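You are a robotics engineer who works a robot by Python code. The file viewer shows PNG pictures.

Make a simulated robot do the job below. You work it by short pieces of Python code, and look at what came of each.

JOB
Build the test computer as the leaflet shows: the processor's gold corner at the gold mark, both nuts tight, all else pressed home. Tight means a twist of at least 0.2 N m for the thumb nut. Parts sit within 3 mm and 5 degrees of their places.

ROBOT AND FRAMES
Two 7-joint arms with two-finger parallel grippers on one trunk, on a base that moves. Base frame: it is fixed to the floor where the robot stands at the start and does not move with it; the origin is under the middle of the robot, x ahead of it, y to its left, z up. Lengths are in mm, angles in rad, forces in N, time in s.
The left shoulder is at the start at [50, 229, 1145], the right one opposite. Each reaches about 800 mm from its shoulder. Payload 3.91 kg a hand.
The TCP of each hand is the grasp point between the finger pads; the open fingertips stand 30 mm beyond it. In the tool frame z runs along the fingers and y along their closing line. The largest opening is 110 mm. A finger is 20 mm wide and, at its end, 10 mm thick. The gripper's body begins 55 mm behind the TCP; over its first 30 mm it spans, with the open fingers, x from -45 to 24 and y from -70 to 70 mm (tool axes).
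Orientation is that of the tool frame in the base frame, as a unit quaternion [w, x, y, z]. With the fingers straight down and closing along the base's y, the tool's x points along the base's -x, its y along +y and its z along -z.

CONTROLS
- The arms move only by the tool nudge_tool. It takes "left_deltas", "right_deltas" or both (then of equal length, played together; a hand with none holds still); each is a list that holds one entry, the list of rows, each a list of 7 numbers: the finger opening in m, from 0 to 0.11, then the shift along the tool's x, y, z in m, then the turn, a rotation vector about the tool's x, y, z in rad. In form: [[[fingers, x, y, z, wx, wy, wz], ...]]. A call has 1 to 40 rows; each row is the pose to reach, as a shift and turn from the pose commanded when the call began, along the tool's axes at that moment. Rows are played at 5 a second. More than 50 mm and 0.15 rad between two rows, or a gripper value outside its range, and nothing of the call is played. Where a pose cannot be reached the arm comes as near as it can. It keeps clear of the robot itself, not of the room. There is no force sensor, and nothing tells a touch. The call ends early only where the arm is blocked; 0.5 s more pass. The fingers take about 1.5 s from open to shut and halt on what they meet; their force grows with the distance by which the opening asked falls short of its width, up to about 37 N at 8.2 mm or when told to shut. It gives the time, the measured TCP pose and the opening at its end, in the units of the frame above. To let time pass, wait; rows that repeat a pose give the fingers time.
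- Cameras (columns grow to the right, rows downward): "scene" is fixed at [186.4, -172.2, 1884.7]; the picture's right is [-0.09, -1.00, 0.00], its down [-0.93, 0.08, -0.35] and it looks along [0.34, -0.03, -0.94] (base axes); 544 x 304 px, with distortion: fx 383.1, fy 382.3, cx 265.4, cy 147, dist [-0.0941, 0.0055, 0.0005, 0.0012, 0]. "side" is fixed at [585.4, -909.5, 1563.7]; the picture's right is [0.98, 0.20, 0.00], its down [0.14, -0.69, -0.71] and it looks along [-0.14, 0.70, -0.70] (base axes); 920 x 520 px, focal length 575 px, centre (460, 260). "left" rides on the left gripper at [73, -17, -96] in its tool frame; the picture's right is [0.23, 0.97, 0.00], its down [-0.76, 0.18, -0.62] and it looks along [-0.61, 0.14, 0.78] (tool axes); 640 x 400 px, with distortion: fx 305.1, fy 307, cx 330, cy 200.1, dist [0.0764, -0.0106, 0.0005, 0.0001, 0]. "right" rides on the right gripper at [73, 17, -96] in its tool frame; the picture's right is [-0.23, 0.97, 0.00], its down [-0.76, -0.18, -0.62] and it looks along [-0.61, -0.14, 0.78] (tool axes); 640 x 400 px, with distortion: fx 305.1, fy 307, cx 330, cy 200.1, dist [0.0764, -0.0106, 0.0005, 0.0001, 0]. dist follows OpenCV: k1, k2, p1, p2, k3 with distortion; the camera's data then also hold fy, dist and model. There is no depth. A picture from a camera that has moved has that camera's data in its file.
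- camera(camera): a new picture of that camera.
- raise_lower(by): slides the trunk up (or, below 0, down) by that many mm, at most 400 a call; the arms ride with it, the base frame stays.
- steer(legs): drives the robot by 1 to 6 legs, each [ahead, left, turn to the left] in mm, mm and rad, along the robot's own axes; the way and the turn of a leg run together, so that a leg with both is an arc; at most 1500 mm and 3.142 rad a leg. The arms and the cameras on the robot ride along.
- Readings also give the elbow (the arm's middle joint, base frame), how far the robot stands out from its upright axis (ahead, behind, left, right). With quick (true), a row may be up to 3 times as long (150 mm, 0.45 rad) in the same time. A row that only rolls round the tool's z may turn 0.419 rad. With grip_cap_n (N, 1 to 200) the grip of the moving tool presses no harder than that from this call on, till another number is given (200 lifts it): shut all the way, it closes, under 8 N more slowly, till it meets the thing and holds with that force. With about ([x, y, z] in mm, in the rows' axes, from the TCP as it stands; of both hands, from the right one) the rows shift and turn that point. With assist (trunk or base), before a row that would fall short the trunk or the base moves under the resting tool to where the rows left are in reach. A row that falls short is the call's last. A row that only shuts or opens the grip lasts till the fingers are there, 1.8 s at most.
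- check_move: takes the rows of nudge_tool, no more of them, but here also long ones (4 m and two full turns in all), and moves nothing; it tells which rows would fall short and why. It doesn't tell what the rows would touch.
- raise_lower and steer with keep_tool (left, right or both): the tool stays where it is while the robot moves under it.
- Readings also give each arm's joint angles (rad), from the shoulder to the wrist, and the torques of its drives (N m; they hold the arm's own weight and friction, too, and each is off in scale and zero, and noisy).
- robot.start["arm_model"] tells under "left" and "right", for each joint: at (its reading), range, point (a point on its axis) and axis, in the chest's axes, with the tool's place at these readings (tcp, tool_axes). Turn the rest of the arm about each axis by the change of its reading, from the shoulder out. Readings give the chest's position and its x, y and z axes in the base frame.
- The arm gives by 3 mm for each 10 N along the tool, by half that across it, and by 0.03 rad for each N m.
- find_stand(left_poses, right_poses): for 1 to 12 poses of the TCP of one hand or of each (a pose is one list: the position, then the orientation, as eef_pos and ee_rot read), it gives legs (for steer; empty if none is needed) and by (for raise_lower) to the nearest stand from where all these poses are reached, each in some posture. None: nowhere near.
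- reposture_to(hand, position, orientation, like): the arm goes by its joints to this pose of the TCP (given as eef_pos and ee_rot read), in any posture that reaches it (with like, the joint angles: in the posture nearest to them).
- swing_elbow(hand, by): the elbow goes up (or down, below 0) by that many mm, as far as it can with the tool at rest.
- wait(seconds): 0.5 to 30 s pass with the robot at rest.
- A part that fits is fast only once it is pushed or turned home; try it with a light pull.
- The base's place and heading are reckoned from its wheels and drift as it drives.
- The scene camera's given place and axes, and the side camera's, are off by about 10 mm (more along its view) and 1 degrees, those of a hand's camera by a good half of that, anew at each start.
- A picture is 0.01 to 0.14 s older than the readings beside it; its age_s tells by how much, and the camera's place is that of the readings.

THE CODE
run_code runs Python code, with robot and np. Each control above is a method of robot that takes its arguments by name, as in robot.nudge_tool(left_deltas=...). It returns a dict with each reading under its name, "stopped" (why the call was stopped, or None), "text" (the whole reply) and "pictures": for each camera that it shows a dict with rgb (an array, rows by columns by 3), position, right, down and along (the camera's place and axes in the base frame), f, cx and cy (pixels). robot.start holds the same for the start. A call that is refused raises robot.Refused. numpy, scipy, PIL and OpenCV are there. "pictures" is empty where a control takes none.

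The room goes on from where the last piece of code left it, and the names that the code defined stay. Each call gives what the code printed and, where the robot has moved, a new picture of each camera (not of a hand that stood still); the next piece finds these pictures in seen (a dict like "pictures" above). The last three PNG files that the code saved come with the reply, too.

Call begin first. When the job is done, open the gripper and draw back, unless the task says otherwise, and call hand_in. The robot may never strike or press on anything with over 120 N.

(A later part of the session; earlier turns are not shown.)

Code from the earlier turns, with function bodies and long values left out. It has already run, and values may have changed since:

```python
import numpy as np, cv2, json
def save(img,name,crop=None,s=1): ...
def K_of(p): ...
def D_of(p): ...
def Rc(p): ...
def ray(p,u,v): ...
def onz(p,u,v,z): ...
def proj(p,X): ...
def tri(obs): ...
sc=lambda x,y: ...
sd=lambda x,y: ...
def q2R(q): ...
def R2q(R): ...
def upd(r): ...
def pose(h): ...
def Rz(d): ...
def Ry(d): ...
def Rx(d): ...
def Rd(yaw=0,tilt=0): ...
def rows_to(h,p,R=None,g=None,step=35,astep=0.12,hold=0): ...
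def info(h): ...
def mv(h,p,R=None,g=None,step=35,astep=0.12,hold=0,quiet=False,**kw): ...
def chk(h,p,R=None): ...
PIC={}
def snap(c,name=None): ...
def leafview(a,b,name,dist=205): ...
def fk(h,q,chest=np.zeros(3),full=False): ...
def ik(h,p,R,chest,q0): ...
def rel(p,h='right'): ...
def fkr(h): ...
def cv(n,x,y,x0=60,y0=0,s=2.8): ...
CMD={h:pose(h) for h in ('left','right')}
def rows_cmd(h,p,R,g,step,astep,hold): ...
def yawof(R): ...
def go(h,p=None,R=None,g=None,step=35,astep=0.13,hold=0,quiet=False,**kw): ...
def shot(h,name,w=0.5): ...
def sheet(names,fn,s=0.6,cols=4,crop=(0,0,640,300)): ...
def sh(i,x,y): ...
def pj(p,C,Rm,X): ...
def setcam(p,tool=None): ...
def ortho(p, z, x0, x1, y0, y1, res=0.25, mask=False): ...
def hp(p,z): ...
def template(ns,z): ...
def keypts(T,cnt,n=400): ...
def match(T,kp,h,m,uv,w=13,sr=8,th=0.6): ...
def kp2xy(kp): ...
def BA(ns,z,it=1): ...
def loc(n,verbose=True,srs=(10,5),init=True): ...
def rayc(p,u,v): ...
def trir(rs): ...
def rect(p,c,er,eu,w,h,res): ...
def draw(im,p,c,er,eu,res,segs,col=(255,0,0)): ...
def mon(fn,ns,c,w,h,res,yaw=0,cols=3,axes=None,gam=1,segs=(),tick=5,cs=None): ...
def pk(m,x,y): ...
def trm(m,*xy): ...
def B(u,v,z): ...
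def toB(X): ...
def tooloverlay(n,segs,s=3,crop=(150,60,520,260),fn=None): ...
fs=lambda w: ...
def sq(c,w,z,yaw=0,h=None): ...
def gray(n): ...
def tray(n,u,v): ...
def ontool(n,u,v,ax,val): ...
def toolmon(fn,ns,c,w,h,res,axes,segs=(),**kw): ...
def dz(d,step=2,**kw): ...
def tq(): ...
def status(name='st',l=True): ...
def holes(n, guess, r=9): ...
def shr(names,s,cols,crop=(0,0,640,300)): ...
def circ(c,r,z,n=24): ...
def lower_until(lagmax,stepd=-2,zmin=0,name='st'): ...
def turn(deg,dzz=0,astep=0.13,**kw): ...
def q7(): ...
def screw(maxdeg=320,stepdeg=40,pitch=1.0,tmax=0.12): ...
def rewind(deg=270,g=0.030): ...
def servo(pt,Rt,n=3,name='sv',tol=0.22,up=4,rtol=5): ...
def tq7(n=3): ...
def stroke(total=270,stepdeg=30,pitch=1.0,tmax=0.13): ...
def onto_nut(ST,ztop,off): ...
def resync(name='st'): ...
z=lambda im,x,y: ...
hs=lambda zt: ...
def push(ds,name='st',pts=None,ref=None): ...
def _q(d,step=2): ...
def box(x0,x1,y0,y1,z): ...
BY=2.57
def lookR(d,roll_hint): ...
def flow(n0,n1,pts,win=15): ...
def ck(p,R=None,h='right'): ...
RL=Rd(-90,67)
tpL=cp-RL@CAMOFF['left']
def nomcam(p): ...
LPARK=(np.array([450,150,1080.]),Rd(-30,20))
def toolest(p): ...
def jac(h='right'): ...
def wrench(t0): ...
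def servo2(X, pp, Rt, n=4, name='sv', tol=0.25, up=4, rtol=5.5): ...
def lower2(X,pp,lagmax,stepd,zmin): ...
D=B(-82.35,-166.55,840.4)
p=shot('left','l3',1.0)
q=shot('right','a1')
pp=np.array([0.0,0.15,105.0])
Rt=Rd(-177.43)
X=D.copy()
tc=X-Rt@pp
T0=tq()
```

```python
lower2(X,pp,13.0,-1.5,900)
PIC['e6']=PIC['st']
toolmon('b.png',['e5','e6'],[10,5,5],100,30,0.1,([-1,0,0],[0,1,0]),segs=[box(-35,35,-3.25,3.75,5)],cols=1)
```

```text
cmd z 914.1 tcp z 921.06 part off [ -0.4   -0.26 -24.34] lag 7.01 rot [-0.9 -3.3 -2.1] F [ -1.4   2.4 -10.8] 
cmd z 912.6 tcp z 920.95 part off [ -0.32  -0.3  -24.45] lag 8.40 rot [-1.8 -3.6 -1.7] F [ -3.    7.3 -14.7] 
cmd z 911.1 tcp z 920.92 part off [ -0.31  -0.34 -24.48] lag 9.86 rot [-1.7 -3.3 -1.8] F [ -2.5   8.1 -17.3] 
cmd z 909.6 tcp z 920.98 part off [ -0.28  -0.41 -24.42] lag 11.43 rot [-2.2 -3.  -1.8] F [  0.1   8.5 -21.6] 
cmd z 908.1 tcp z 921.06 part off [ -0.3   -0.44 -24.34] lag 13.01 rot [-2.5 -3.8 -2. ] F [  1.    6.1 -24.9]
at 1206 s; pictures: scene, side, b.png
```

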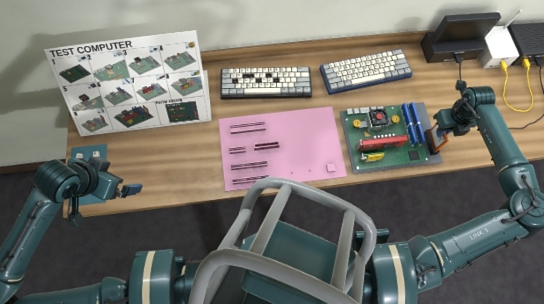

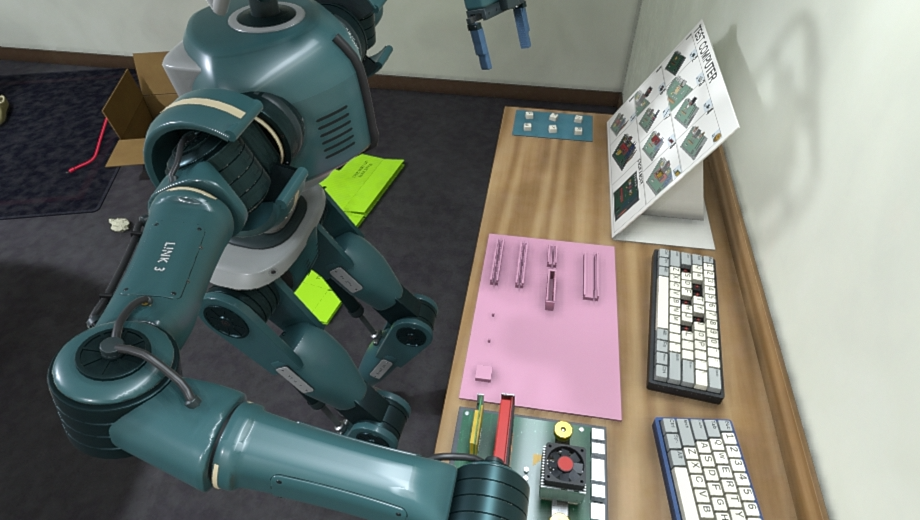

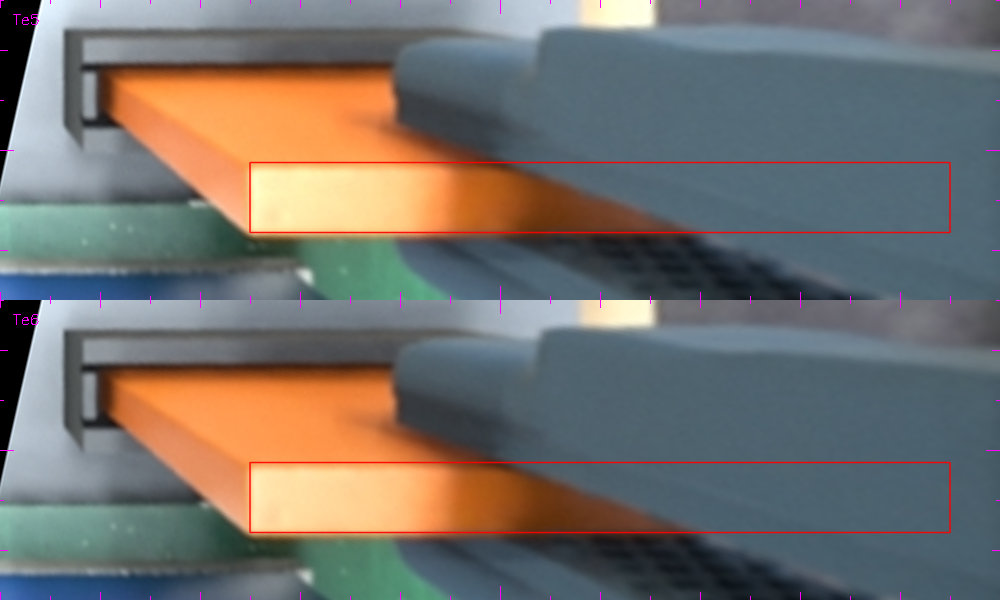

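```python
push([12.0]); print(wrench(T0)[:3].round(1))
for i in range(3):
    push([1.2]); print(wrench(T0)[:3].round(1))
```

```text
cmd z 920.1 tcp [ 566.32 -732.48  921.07] vis lag [-0.99 -0.81  1.02] tilt [ 2.8 -1.4] yaw -177.54 w 6.0 tq [10.83 -9.2   6.86 -0.18  0.36 -0.72  0.03]
[ 1.1  2.  -0.8]
cmd z 921.3 tcp [ 566.32 -732.54  921.13] vis lag [-1.   -0.87 -0.13] tilt [ 2.7 -1. ] yaw -177.55 w 6.0 tq [11.32 -9.56  7.01 -0.15  0.34 -0.54 -0.06]
[1.5 1.9 0.4]
cmd z 922.5 tcp [ 566.3  -732.47  921.15] vis lag [-1.01 -0.8  -1.3 ] tilt [ 2.6 -1.2] yaw -177.55 w 6.0 tq [12.21 -9.55  7.65 -0.53  0.25 -0.46  0.  ]
[1.2 1.2 3. ]
cmd z 923.7 tcp [ 566.29 -732.51  921.06] vis lag [-1.02 -0.84 -2.59] tilt [ 2.2 -0.3] yaw -177.56 w 6.0 tq [ 13.92 -10.34   8.8   -0.96   0.12  -0.41  -0.03]
[3.  0.2 7.1]
at 1211 s; pictures: scene, side
```

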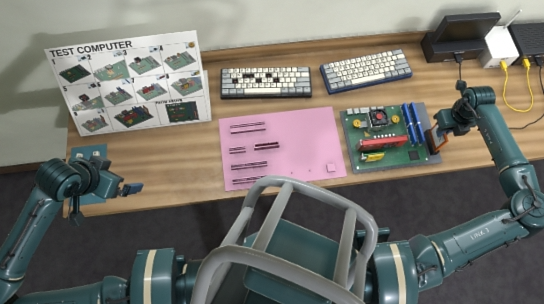

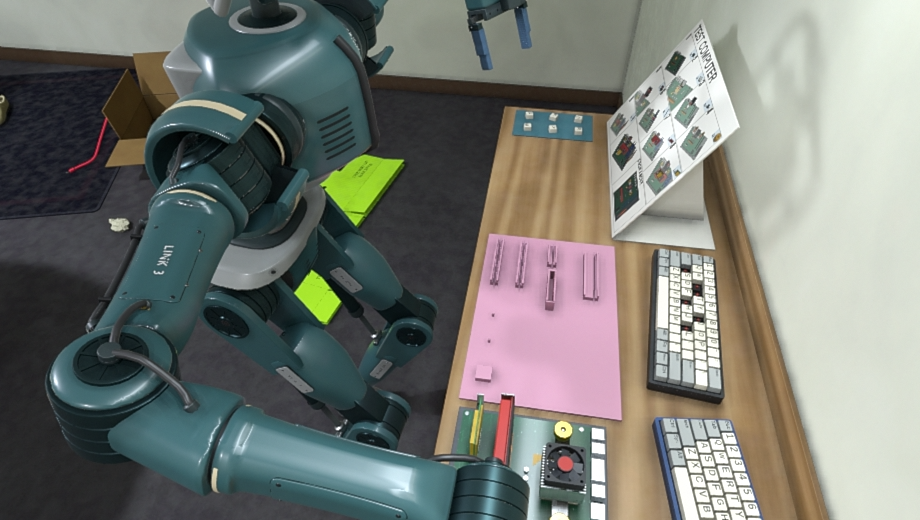

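```python
push([-3.6])
go('right',g=0.03,hold=2)
go('right',CMD['right'][0]+[0,0,70],step=12)
go('right',g=0.09)
shot('right','z0'); print(loc('z0'))
for n,p,R in [('z1',[580,-660,1010],Rd(-177.43,-15)),('z2',[600,-600,1010],Rd(-177.43,-20)),('z3',[560,-640,990],Rd(-87.43,0)),('z4',[600,-580,1010],Rd(-20,-15))]:
    p=np.array(p,float)
    if ck(p,R):
        go('right',p,R,step=25); shot('right',n); print(loc(n))
sheet([n for n in ['z1','z2','z3','z4'] if n in PIC],'s.png',s=1.4,cols=2)
```

```text
cmd z 920.1 tcp [ 566.35 -732.49  921.07] vis lag [-0.97 -0.81  1.02] tilt [ 2.  -0.8] yaw -177.55 w 6.0 tq [11.24 -8.89  6.77  0.19  0.4  -0.89  0.01]
r t1213 cmd [ 567.3 -731.7  920.1] yaw -177.4 err [ 1.4  0.6 -0.6] fk [1.4 0.7 0.5] rot(mrad) [ 0. -2. -3.] w 29.7 stop None
r t1215 cmd [ 567.3 -731.7  990.1] yaw -177.4 err [ 0.6 -0.6  1.3] fk [1.1 0.8 1. ] rot(mrad) [ 0. -2. -3.] w 29.7 stop None
r t1216 cmd [ 567.3 -731.7  990.1] yaw -177.4 err [-0.   1.2  0.5] fk [1.5 0.2 0.3] rot(mrad) [ 0. -2. -3.] w 90.2 stop None
z0 n 47 res 0.06 tcp [ 567.32 -731.48  990.65] -cmd [0.01 0.2  0.6 ] rot [-1.7 -2.4 -1.3]
True
every row is in reach
r t1218 cmd [ 580. -660. 1010.] yaw -177.4 err [-0.1 -0.2  0. ] fk [1.6 0.6 0.8] rot(mrad) [ 2.  1. -2.] w 90.2 stop None
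z1 n 46 res 0.10 tcp [ 580.2  -659.86 1010.7 ] -cmd [0.2  0.14 0.7 ] rot [ 2.   1.3 -2.8]
True
every row is in reach
r t1220 cmd [ 600. -600. 1010.] yaw -177.4 err [0.9 0.8 0.9] fk [ 0.8  0.2 -1.3] rot(mrad) [-0. -1.  4.] w 90.2 stop None
z2 n 50 res 0.07 tcp [ 600.28 -600.57 1010.24] -cmd [ 0.28 -0.57  0.24] rot [ 0.8 -1.5  2.1]
True
every row is in reach
r t1223 cmd [ 560. -640.  990.] yaw -87.4 err [ 0.8  0.5 -1.3] fk [-1.1 -0.9 -0.3] rot(mrad) [1. 4. 3.] w 90.2 stop None
z3 n 26 res 0.07 tcp [ 559.99 -640.46  989.73] -cmd [-0.01 -0.46 -0.27] rot [0.5 4.6 0. ]
True
every row is in reach
r t1226 cmd [ 600. -580. 1010.] yaw -20.0 err [ 1.6  0.3 -0.4] fk [-0.6 -1.1 -0.6] rot(mrad) [-3.  1.  3.] w 90.2 stop None
z4 n 54 res 0.10 tcp [ 600.27 -580.52 1010.02] -cmd [ 0.27 -0.52  0.02] rot [-1.8  1.  -0.8]
True
at 1226 s; pictures: scene, right, side, s.png
```

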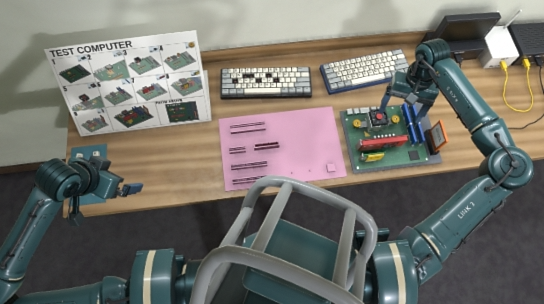

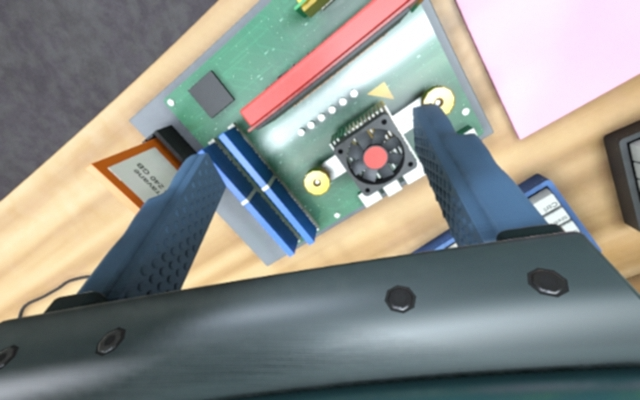

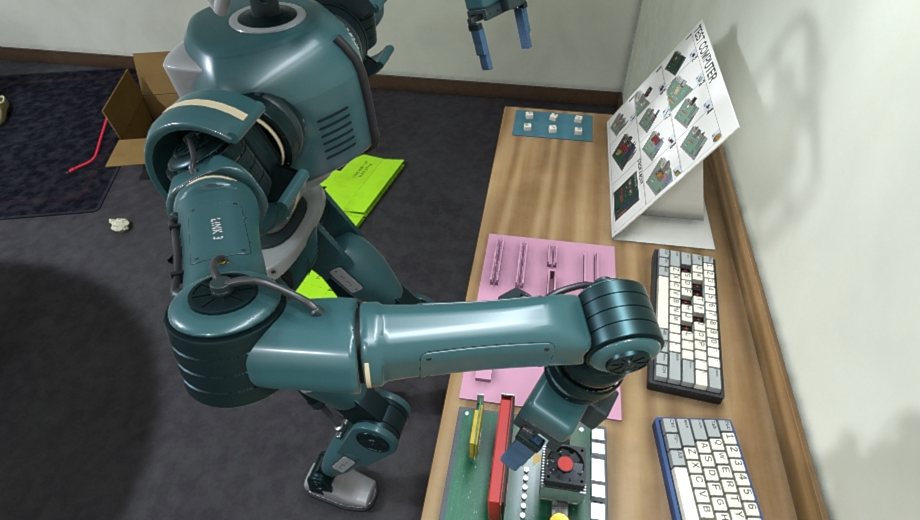

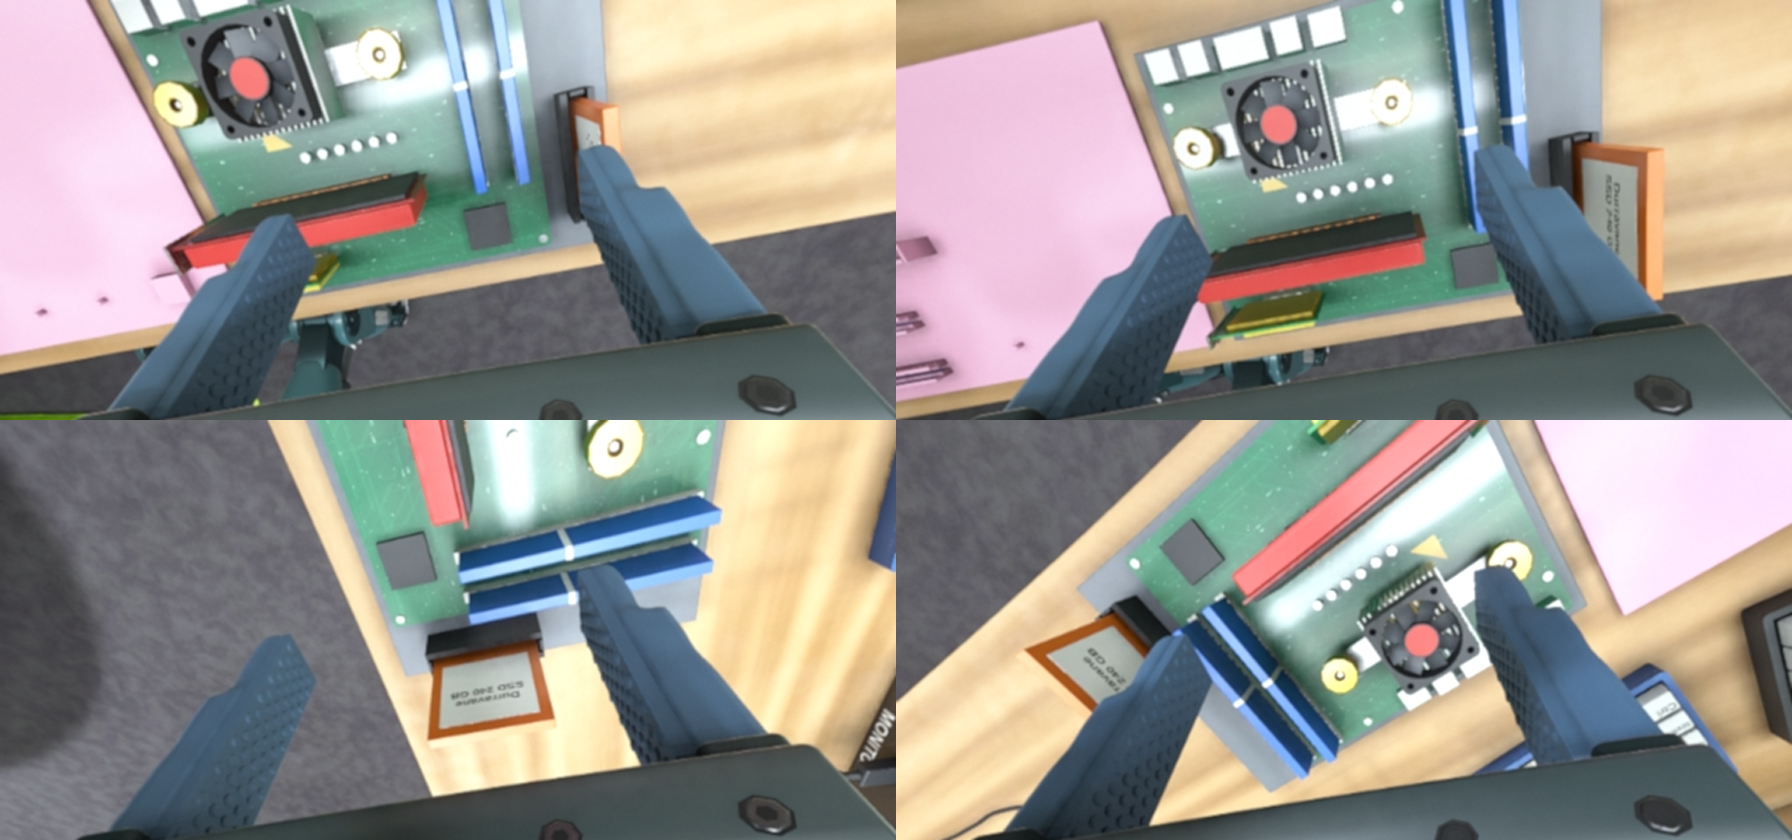

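```python
mon('a.png',['z1','z2','z3','z4'],B(-30,-50,822.2),290,230,0.36,yaw=BY,cols=2,tick=10)
p=PIC['leaf3']; save(p['rgb'][30:165,255:465][::-1,::-1].copy(),'leaf3z.png',s=8)
print({k:p[k] for k in p if k in ('f','fy','cx','cy','dist')})
```

```text
{'f': 305.1, 'cx': 330.0, 'cy': 200.1, 'fy': 307.0, 'dist': array([ 0.08, -0.01,  0.  ,  0.  ,  0.  ])}
at 1226 s; pictures: a.png, leaf3z.png
```

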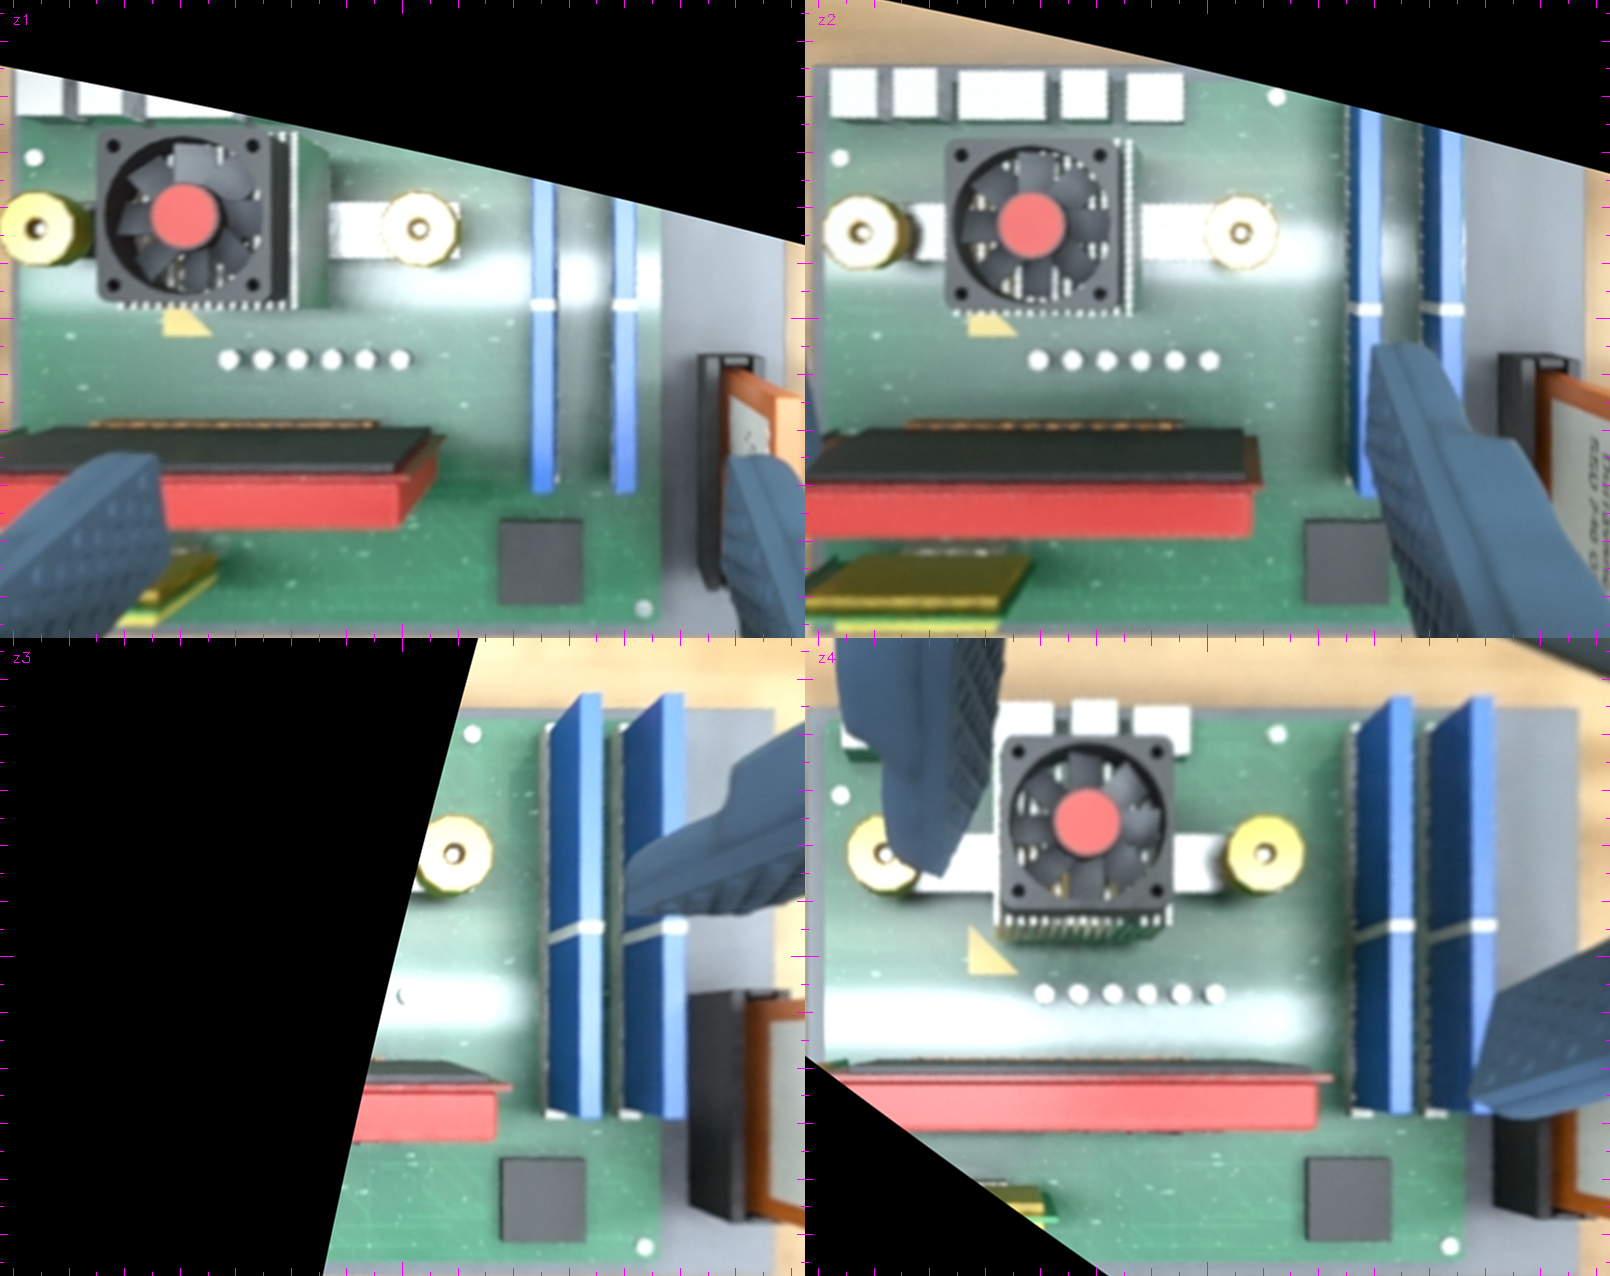

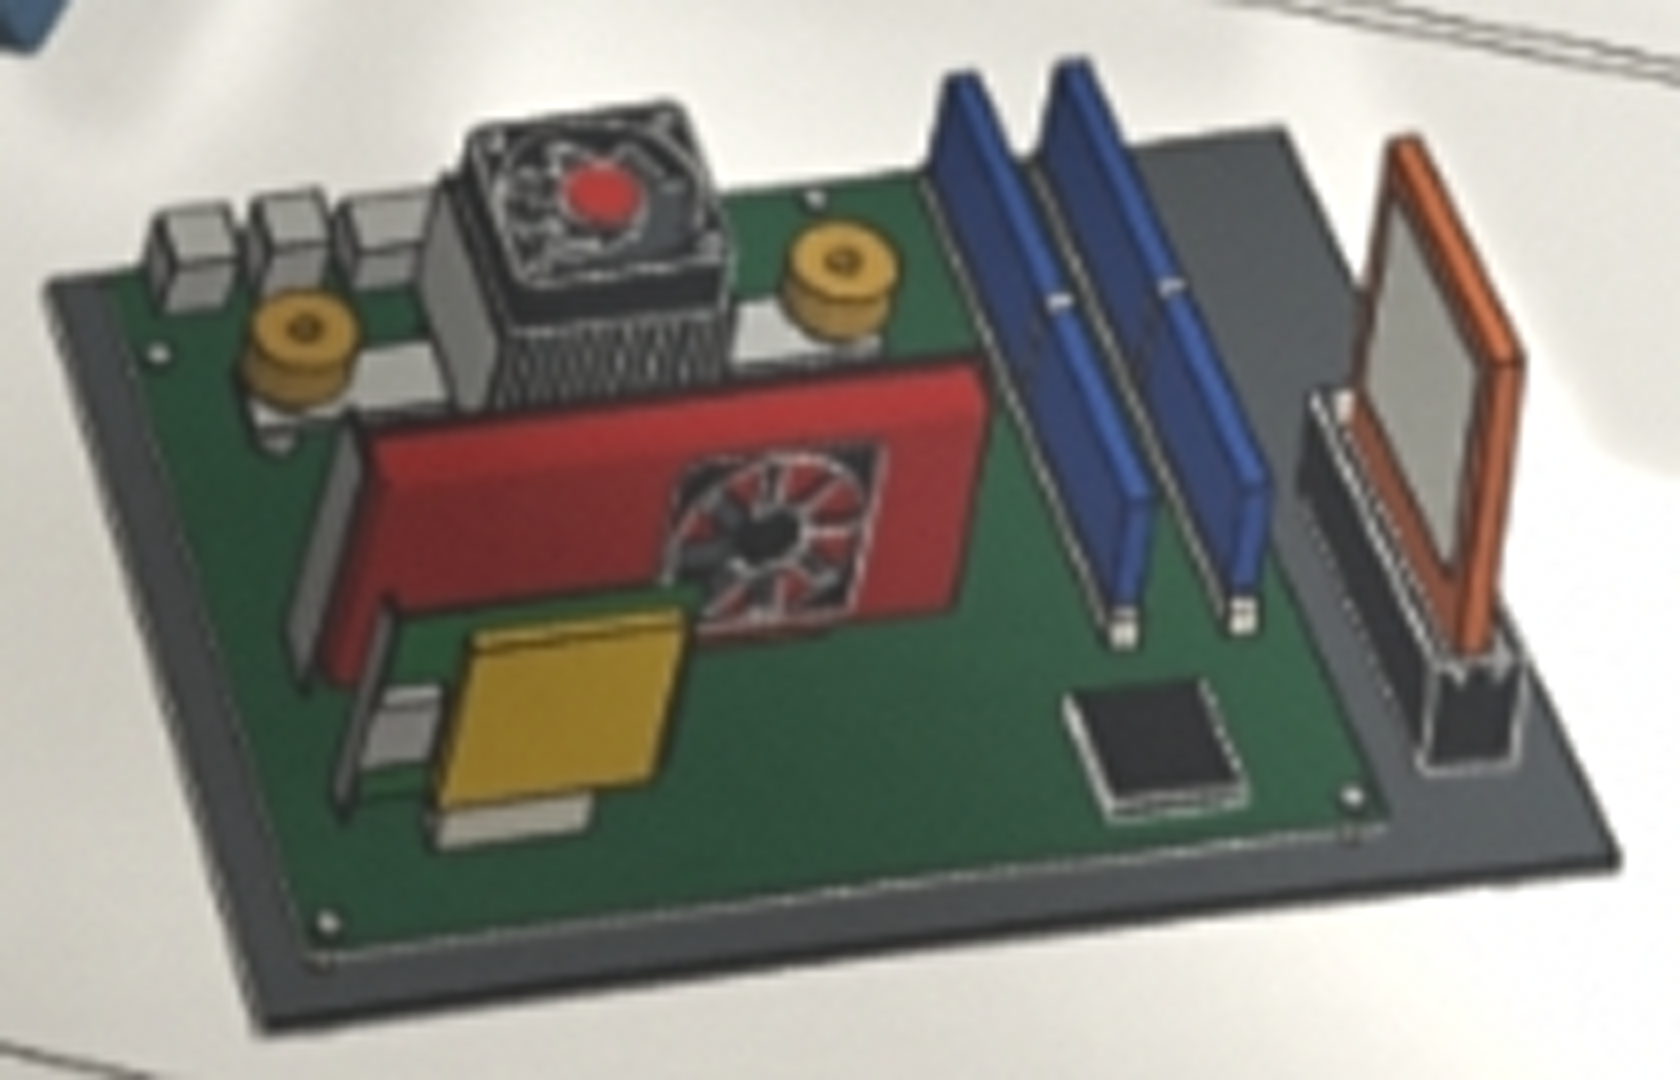

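```python
P={'h1':([(34,158),(840,158),(840,795)],(159,353)),'h2':([(1277,96),(472,734),(1277,734)],(816,199)),'h3':([(644,608),(645,1247),(1450,1247)],(1352,797)),
'fan':([(184,216),(1031,225),(1087,821)],(603,195)),'nutL':([(38,229),(862,232),(885,854)],(306,329)),'nutR':([(420,228),(1242,232),(454,854),(1265,854)],(844,261)),
'r1m':([(544,304),(1370,309),(592,927),(1403,925)],(1060,299)),'r2m':([(626,304),(1452,309),(676,927),(1485,925)],(1174,285)),
'r1n':([(542,492),(590,1118),(1401,1113)],(1138,497)),'r2n':([(625,492),(674,1118)],(1255,485)),
'gpu':([(398,527),(1251,537),(496,1141),(1316,1130)],(988,403)),'chip':([(540,562),(543,1200),(1348,1200)],(1159,739))}
Q={}
for k,(a,l) in P.items():
    Y,e=trm('a',*a); Q[k]=(toB(Y),l); print(k,toB(Y).round(1),max(e))
Q['h4']=(np.array([Q['h3'][0][0],Q['h1'][0][1],Q['h3'][0][2]]),(328,922))
Q['dr1']=(np.array([-47.35,-166.55,916]),(1404,138));Q['dr2']=(np.array([-117.35,-166.55,916]),(1503,362))
Q['dk1']=(np.array([-43.05,-156.7,840.4]),(1312,396));Q['dk2']=(np.array([-121.65,-156.7,840.4]),(1428,668));Q['dk3']=(np.array([-121.65,-176.4,840.4]),(1522,657))
p=PIC['leaf3'];K=np.array([[p['f'],0,p['cx']],[0,p['fy'],p['cy']],[0,0,1]])
def und(l): 
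    x=464-((l[0]+.5)/8-.5); y=164-((l[1]+.5)/8-.5)
    return cv2.undistortPoints(np.array([[[x,y]]]),K,np.array(p['dist'],float))[0,0]
def fitcam(keys):
    A=[]
    for k in keys:
        Xh=np.r_[(Q[k][0]-[-40,-50,850])/100,1];x,y=und(Q[k][1])
        A+=[np.r_[Xh,np.zeros(4),-x*Xh],np.r_[np.zeros(4),Xh,-y*Xh]]
    return np.linalg.svd(np.array(A))[2][-1].reshape(3,4)
def pr(M,Y): h=M@np.r_[(Y-[-40,-50,850])/100,1]; return h[:2]/h[2]
M=fitcam([k for k in Q if k[0]!='r' and k[:3]!='nut'])
for k in Q:
    Y,l=Q[k]; d=und(l)-pr(M,Y); j=pr(M,Y+[0,0,1])-pr(M,Y)
    print(k,'leaflet minus mine, dz %.1f mm, across %.1f px'%(d@j/(j@j),(d[0]*j[1]-d[1]*j[0])/np.linalg.norm(j)*305))
```

```text
h1 [ 27.9  81.8 823.1] 0.16
h2 [ 50.1 -75.3 822.2] 0.0
h3 [-134.4 -137.   822.7] 0.27
fan [  0.7  -1.2 881.7] 0.28
nutL [ -0.2  61.7 850.5] 0.3
nutR [ -0.1 -62.4 849.4] 0.15
r1m [ -25.  -103.2  857.9] 0.26
r2m [ -25.  -129.2  858. ] 0.25
r1n [ -84.4 -102.6  857.9] 0.08
r2n [ -84.5 -128.9  857.4] 0.02
gpu [-87.4 -64.4 888.3] 0.21
chip [-117.2  -99.8  824.4] 0.18
h1 leaflet minus mine, dz 0.3 mm, across -0.1 px
h2 leaflet minus mine, dz 0.5 mm, across 0.3 px
h3 leaflet minus mine, dz -0.7 mm, across -0.1 px
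fan leaflet minus mine, dz -1.7 mm, across -0.1 px
nutL leaflet minus mine, dz 1.8 mm, across -0.1 px
nutR leaflet minus mine, dz 2.8 mm, across 0.2 px
r1m leaflet minus mine, dz 0.2 mm, across -0.0 px
r2m leaflet minus mine, dz 0.3 mm, across -0.0 px
r1n leaflet minus mine, dz -0.1 mm, across 0.1 px
r2n leaflet minus mine, dz -0.0 mm, across 0.3 px
gpu leaflet minus mine, dz 2.8 mm, across 0.8 px
chip leaflet minus mine, dz 1.3 mm, across -0.7 px
h4 leaflet minus mine, dz -0.7 mm, across -0.2 px
dr1 leaflet minus mine, dz -0.3 mm, across -0.7 px
dr2 leaflet minus mine, dz -0.4 mm, across 0.1 px
dk1 leaflet minus mine, dz -0.3 mm, across -0.1 px
dk2 leaflet minus mine, dz -0.5 mm, across 0.5 px
dk3 leaflet minus mine, dz -0.2 mm, across 0.2 px
at 1226 s; pictures: none, as the robot has not moved
```

```python
go('right',[600,-580,1060],Rd(-40,0),g=0.11)
go('right',[450,-400,1090],Rd(-60,0))
upd(robot.wait(seconds=3))
a=robot.camera(camera='scene')['pictures']['scene']['rgb']; b=robot.camera(camera='side')['pictures']['side']['rgb']
s0=robot.start['pictures']
save(np.vstack([s0['scene']['rgb'],a]),'cmp_scene.png',s=2)
save(np.vstack([s0['side']['rgb'],b]),'cmp_side.png')
```

```text
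r t1228 cmd [ 600. -580. 1060.] yaw -40.0 err [-0.9  0.4 -1. ] fk [-0.4 -0.1 -1. ] rot(mrad) [1. 2. 0.] w 110.1 stop None
r t1230 cmd [ 450. -400. 1090.] yaw -60.0 err [-2.2 -0.6 -2.5] fk [-2.6 -0.  -2. ] rot(mrad) [0. 0. 2.] w 110.1 stop None
at 1233 s; pictures: scene, right, side, cmp_scene.png, cmp_side.png
```

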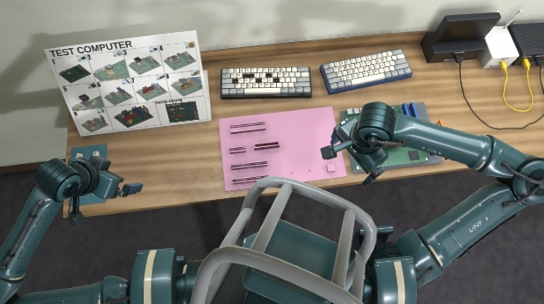

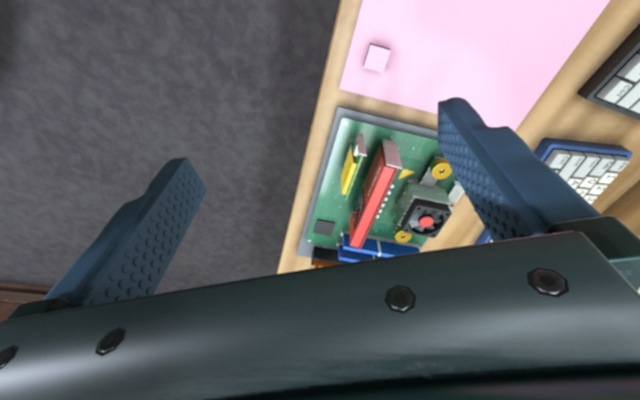

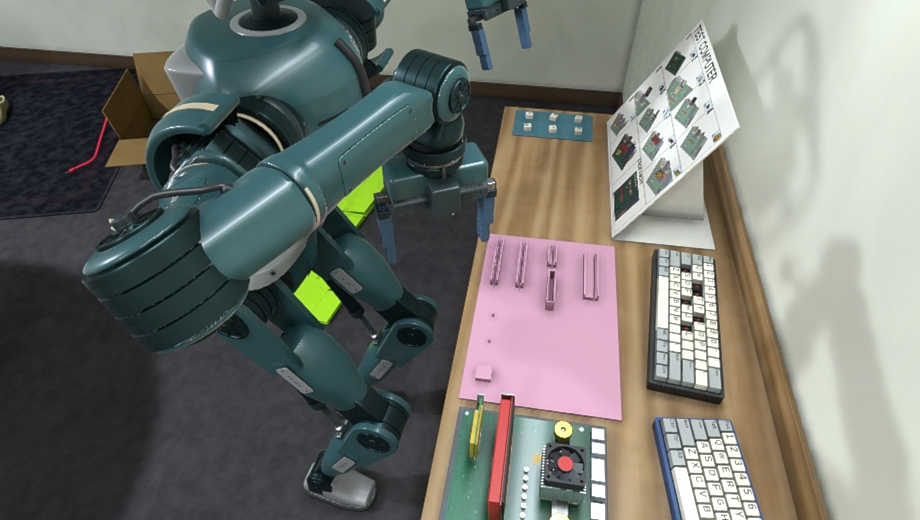

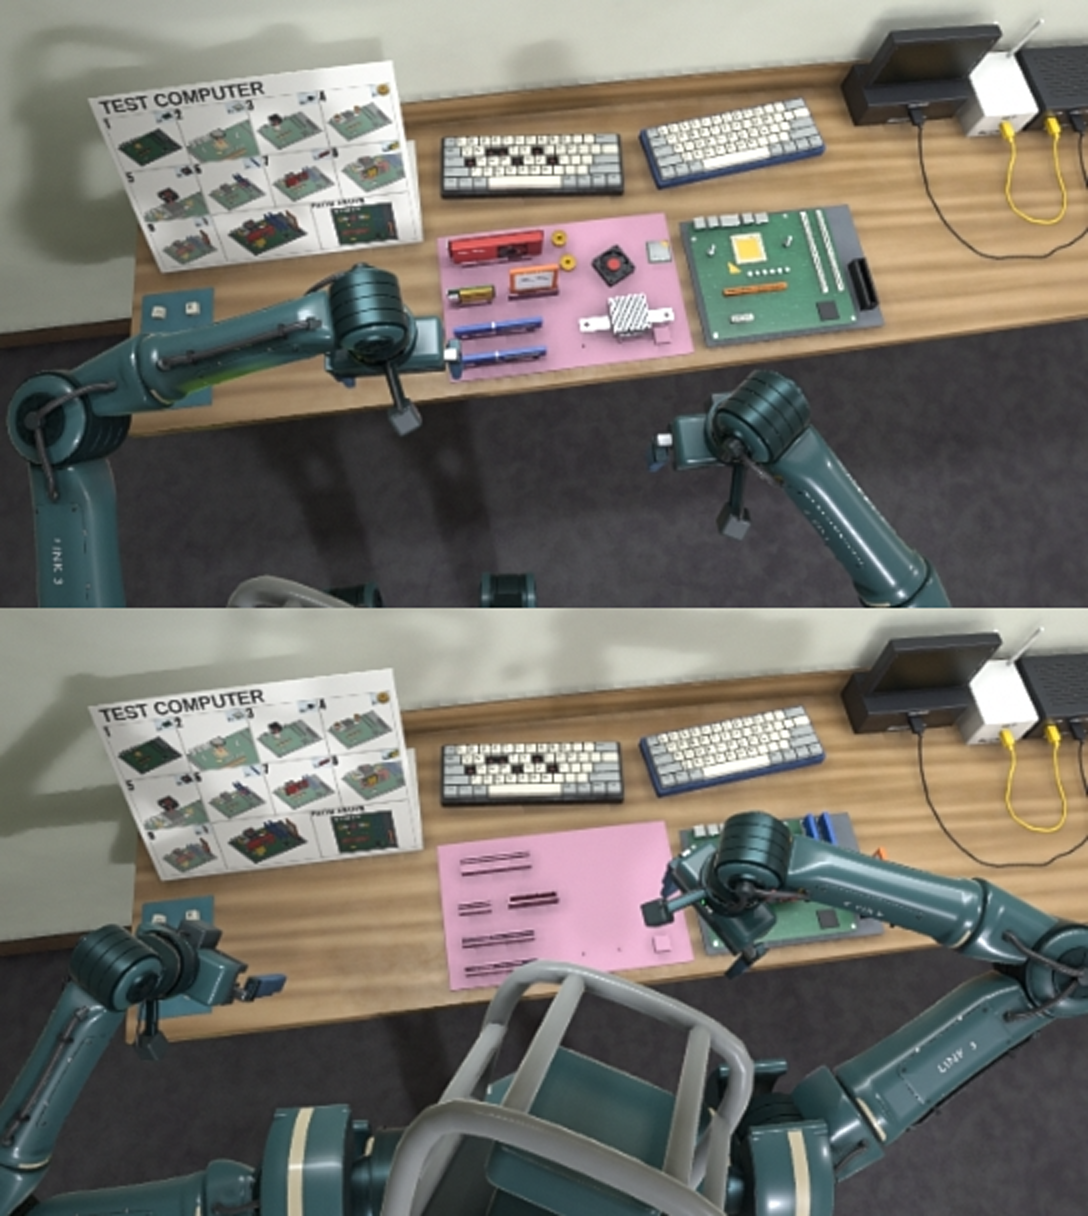

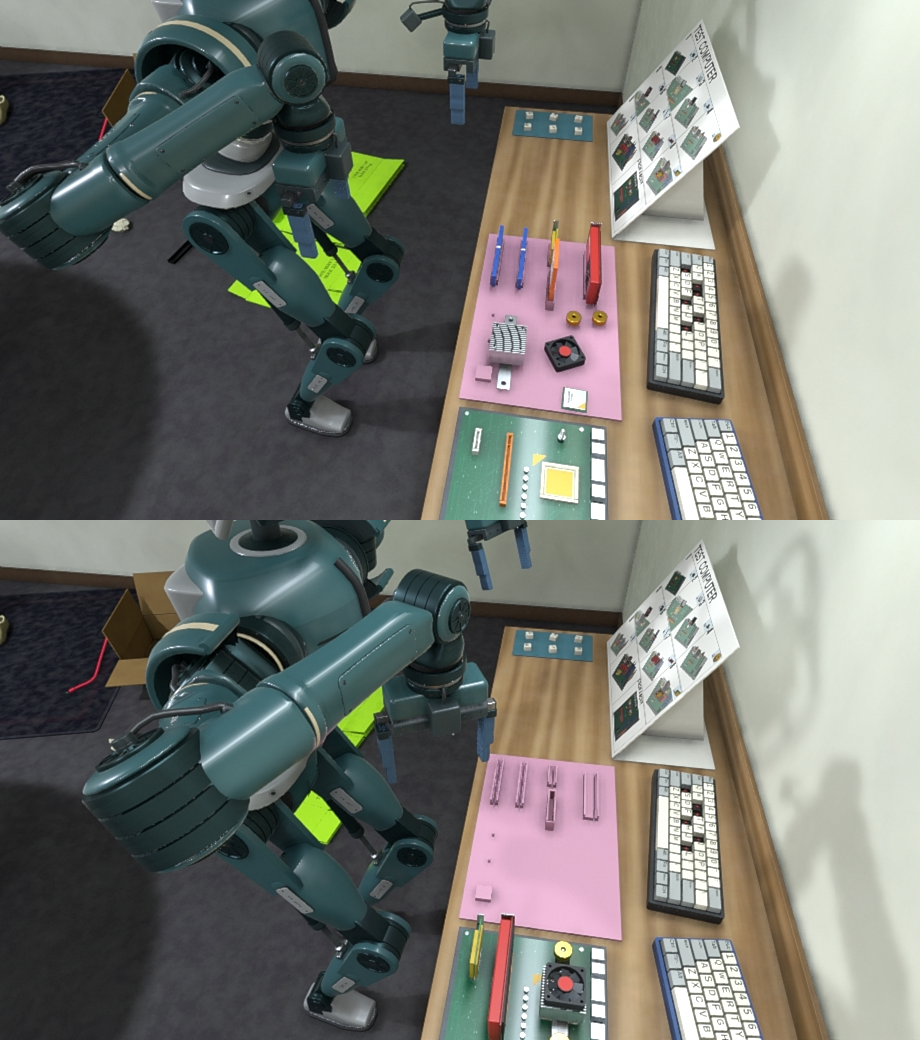

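Request:
hand_in()

```text
Handed in.
```

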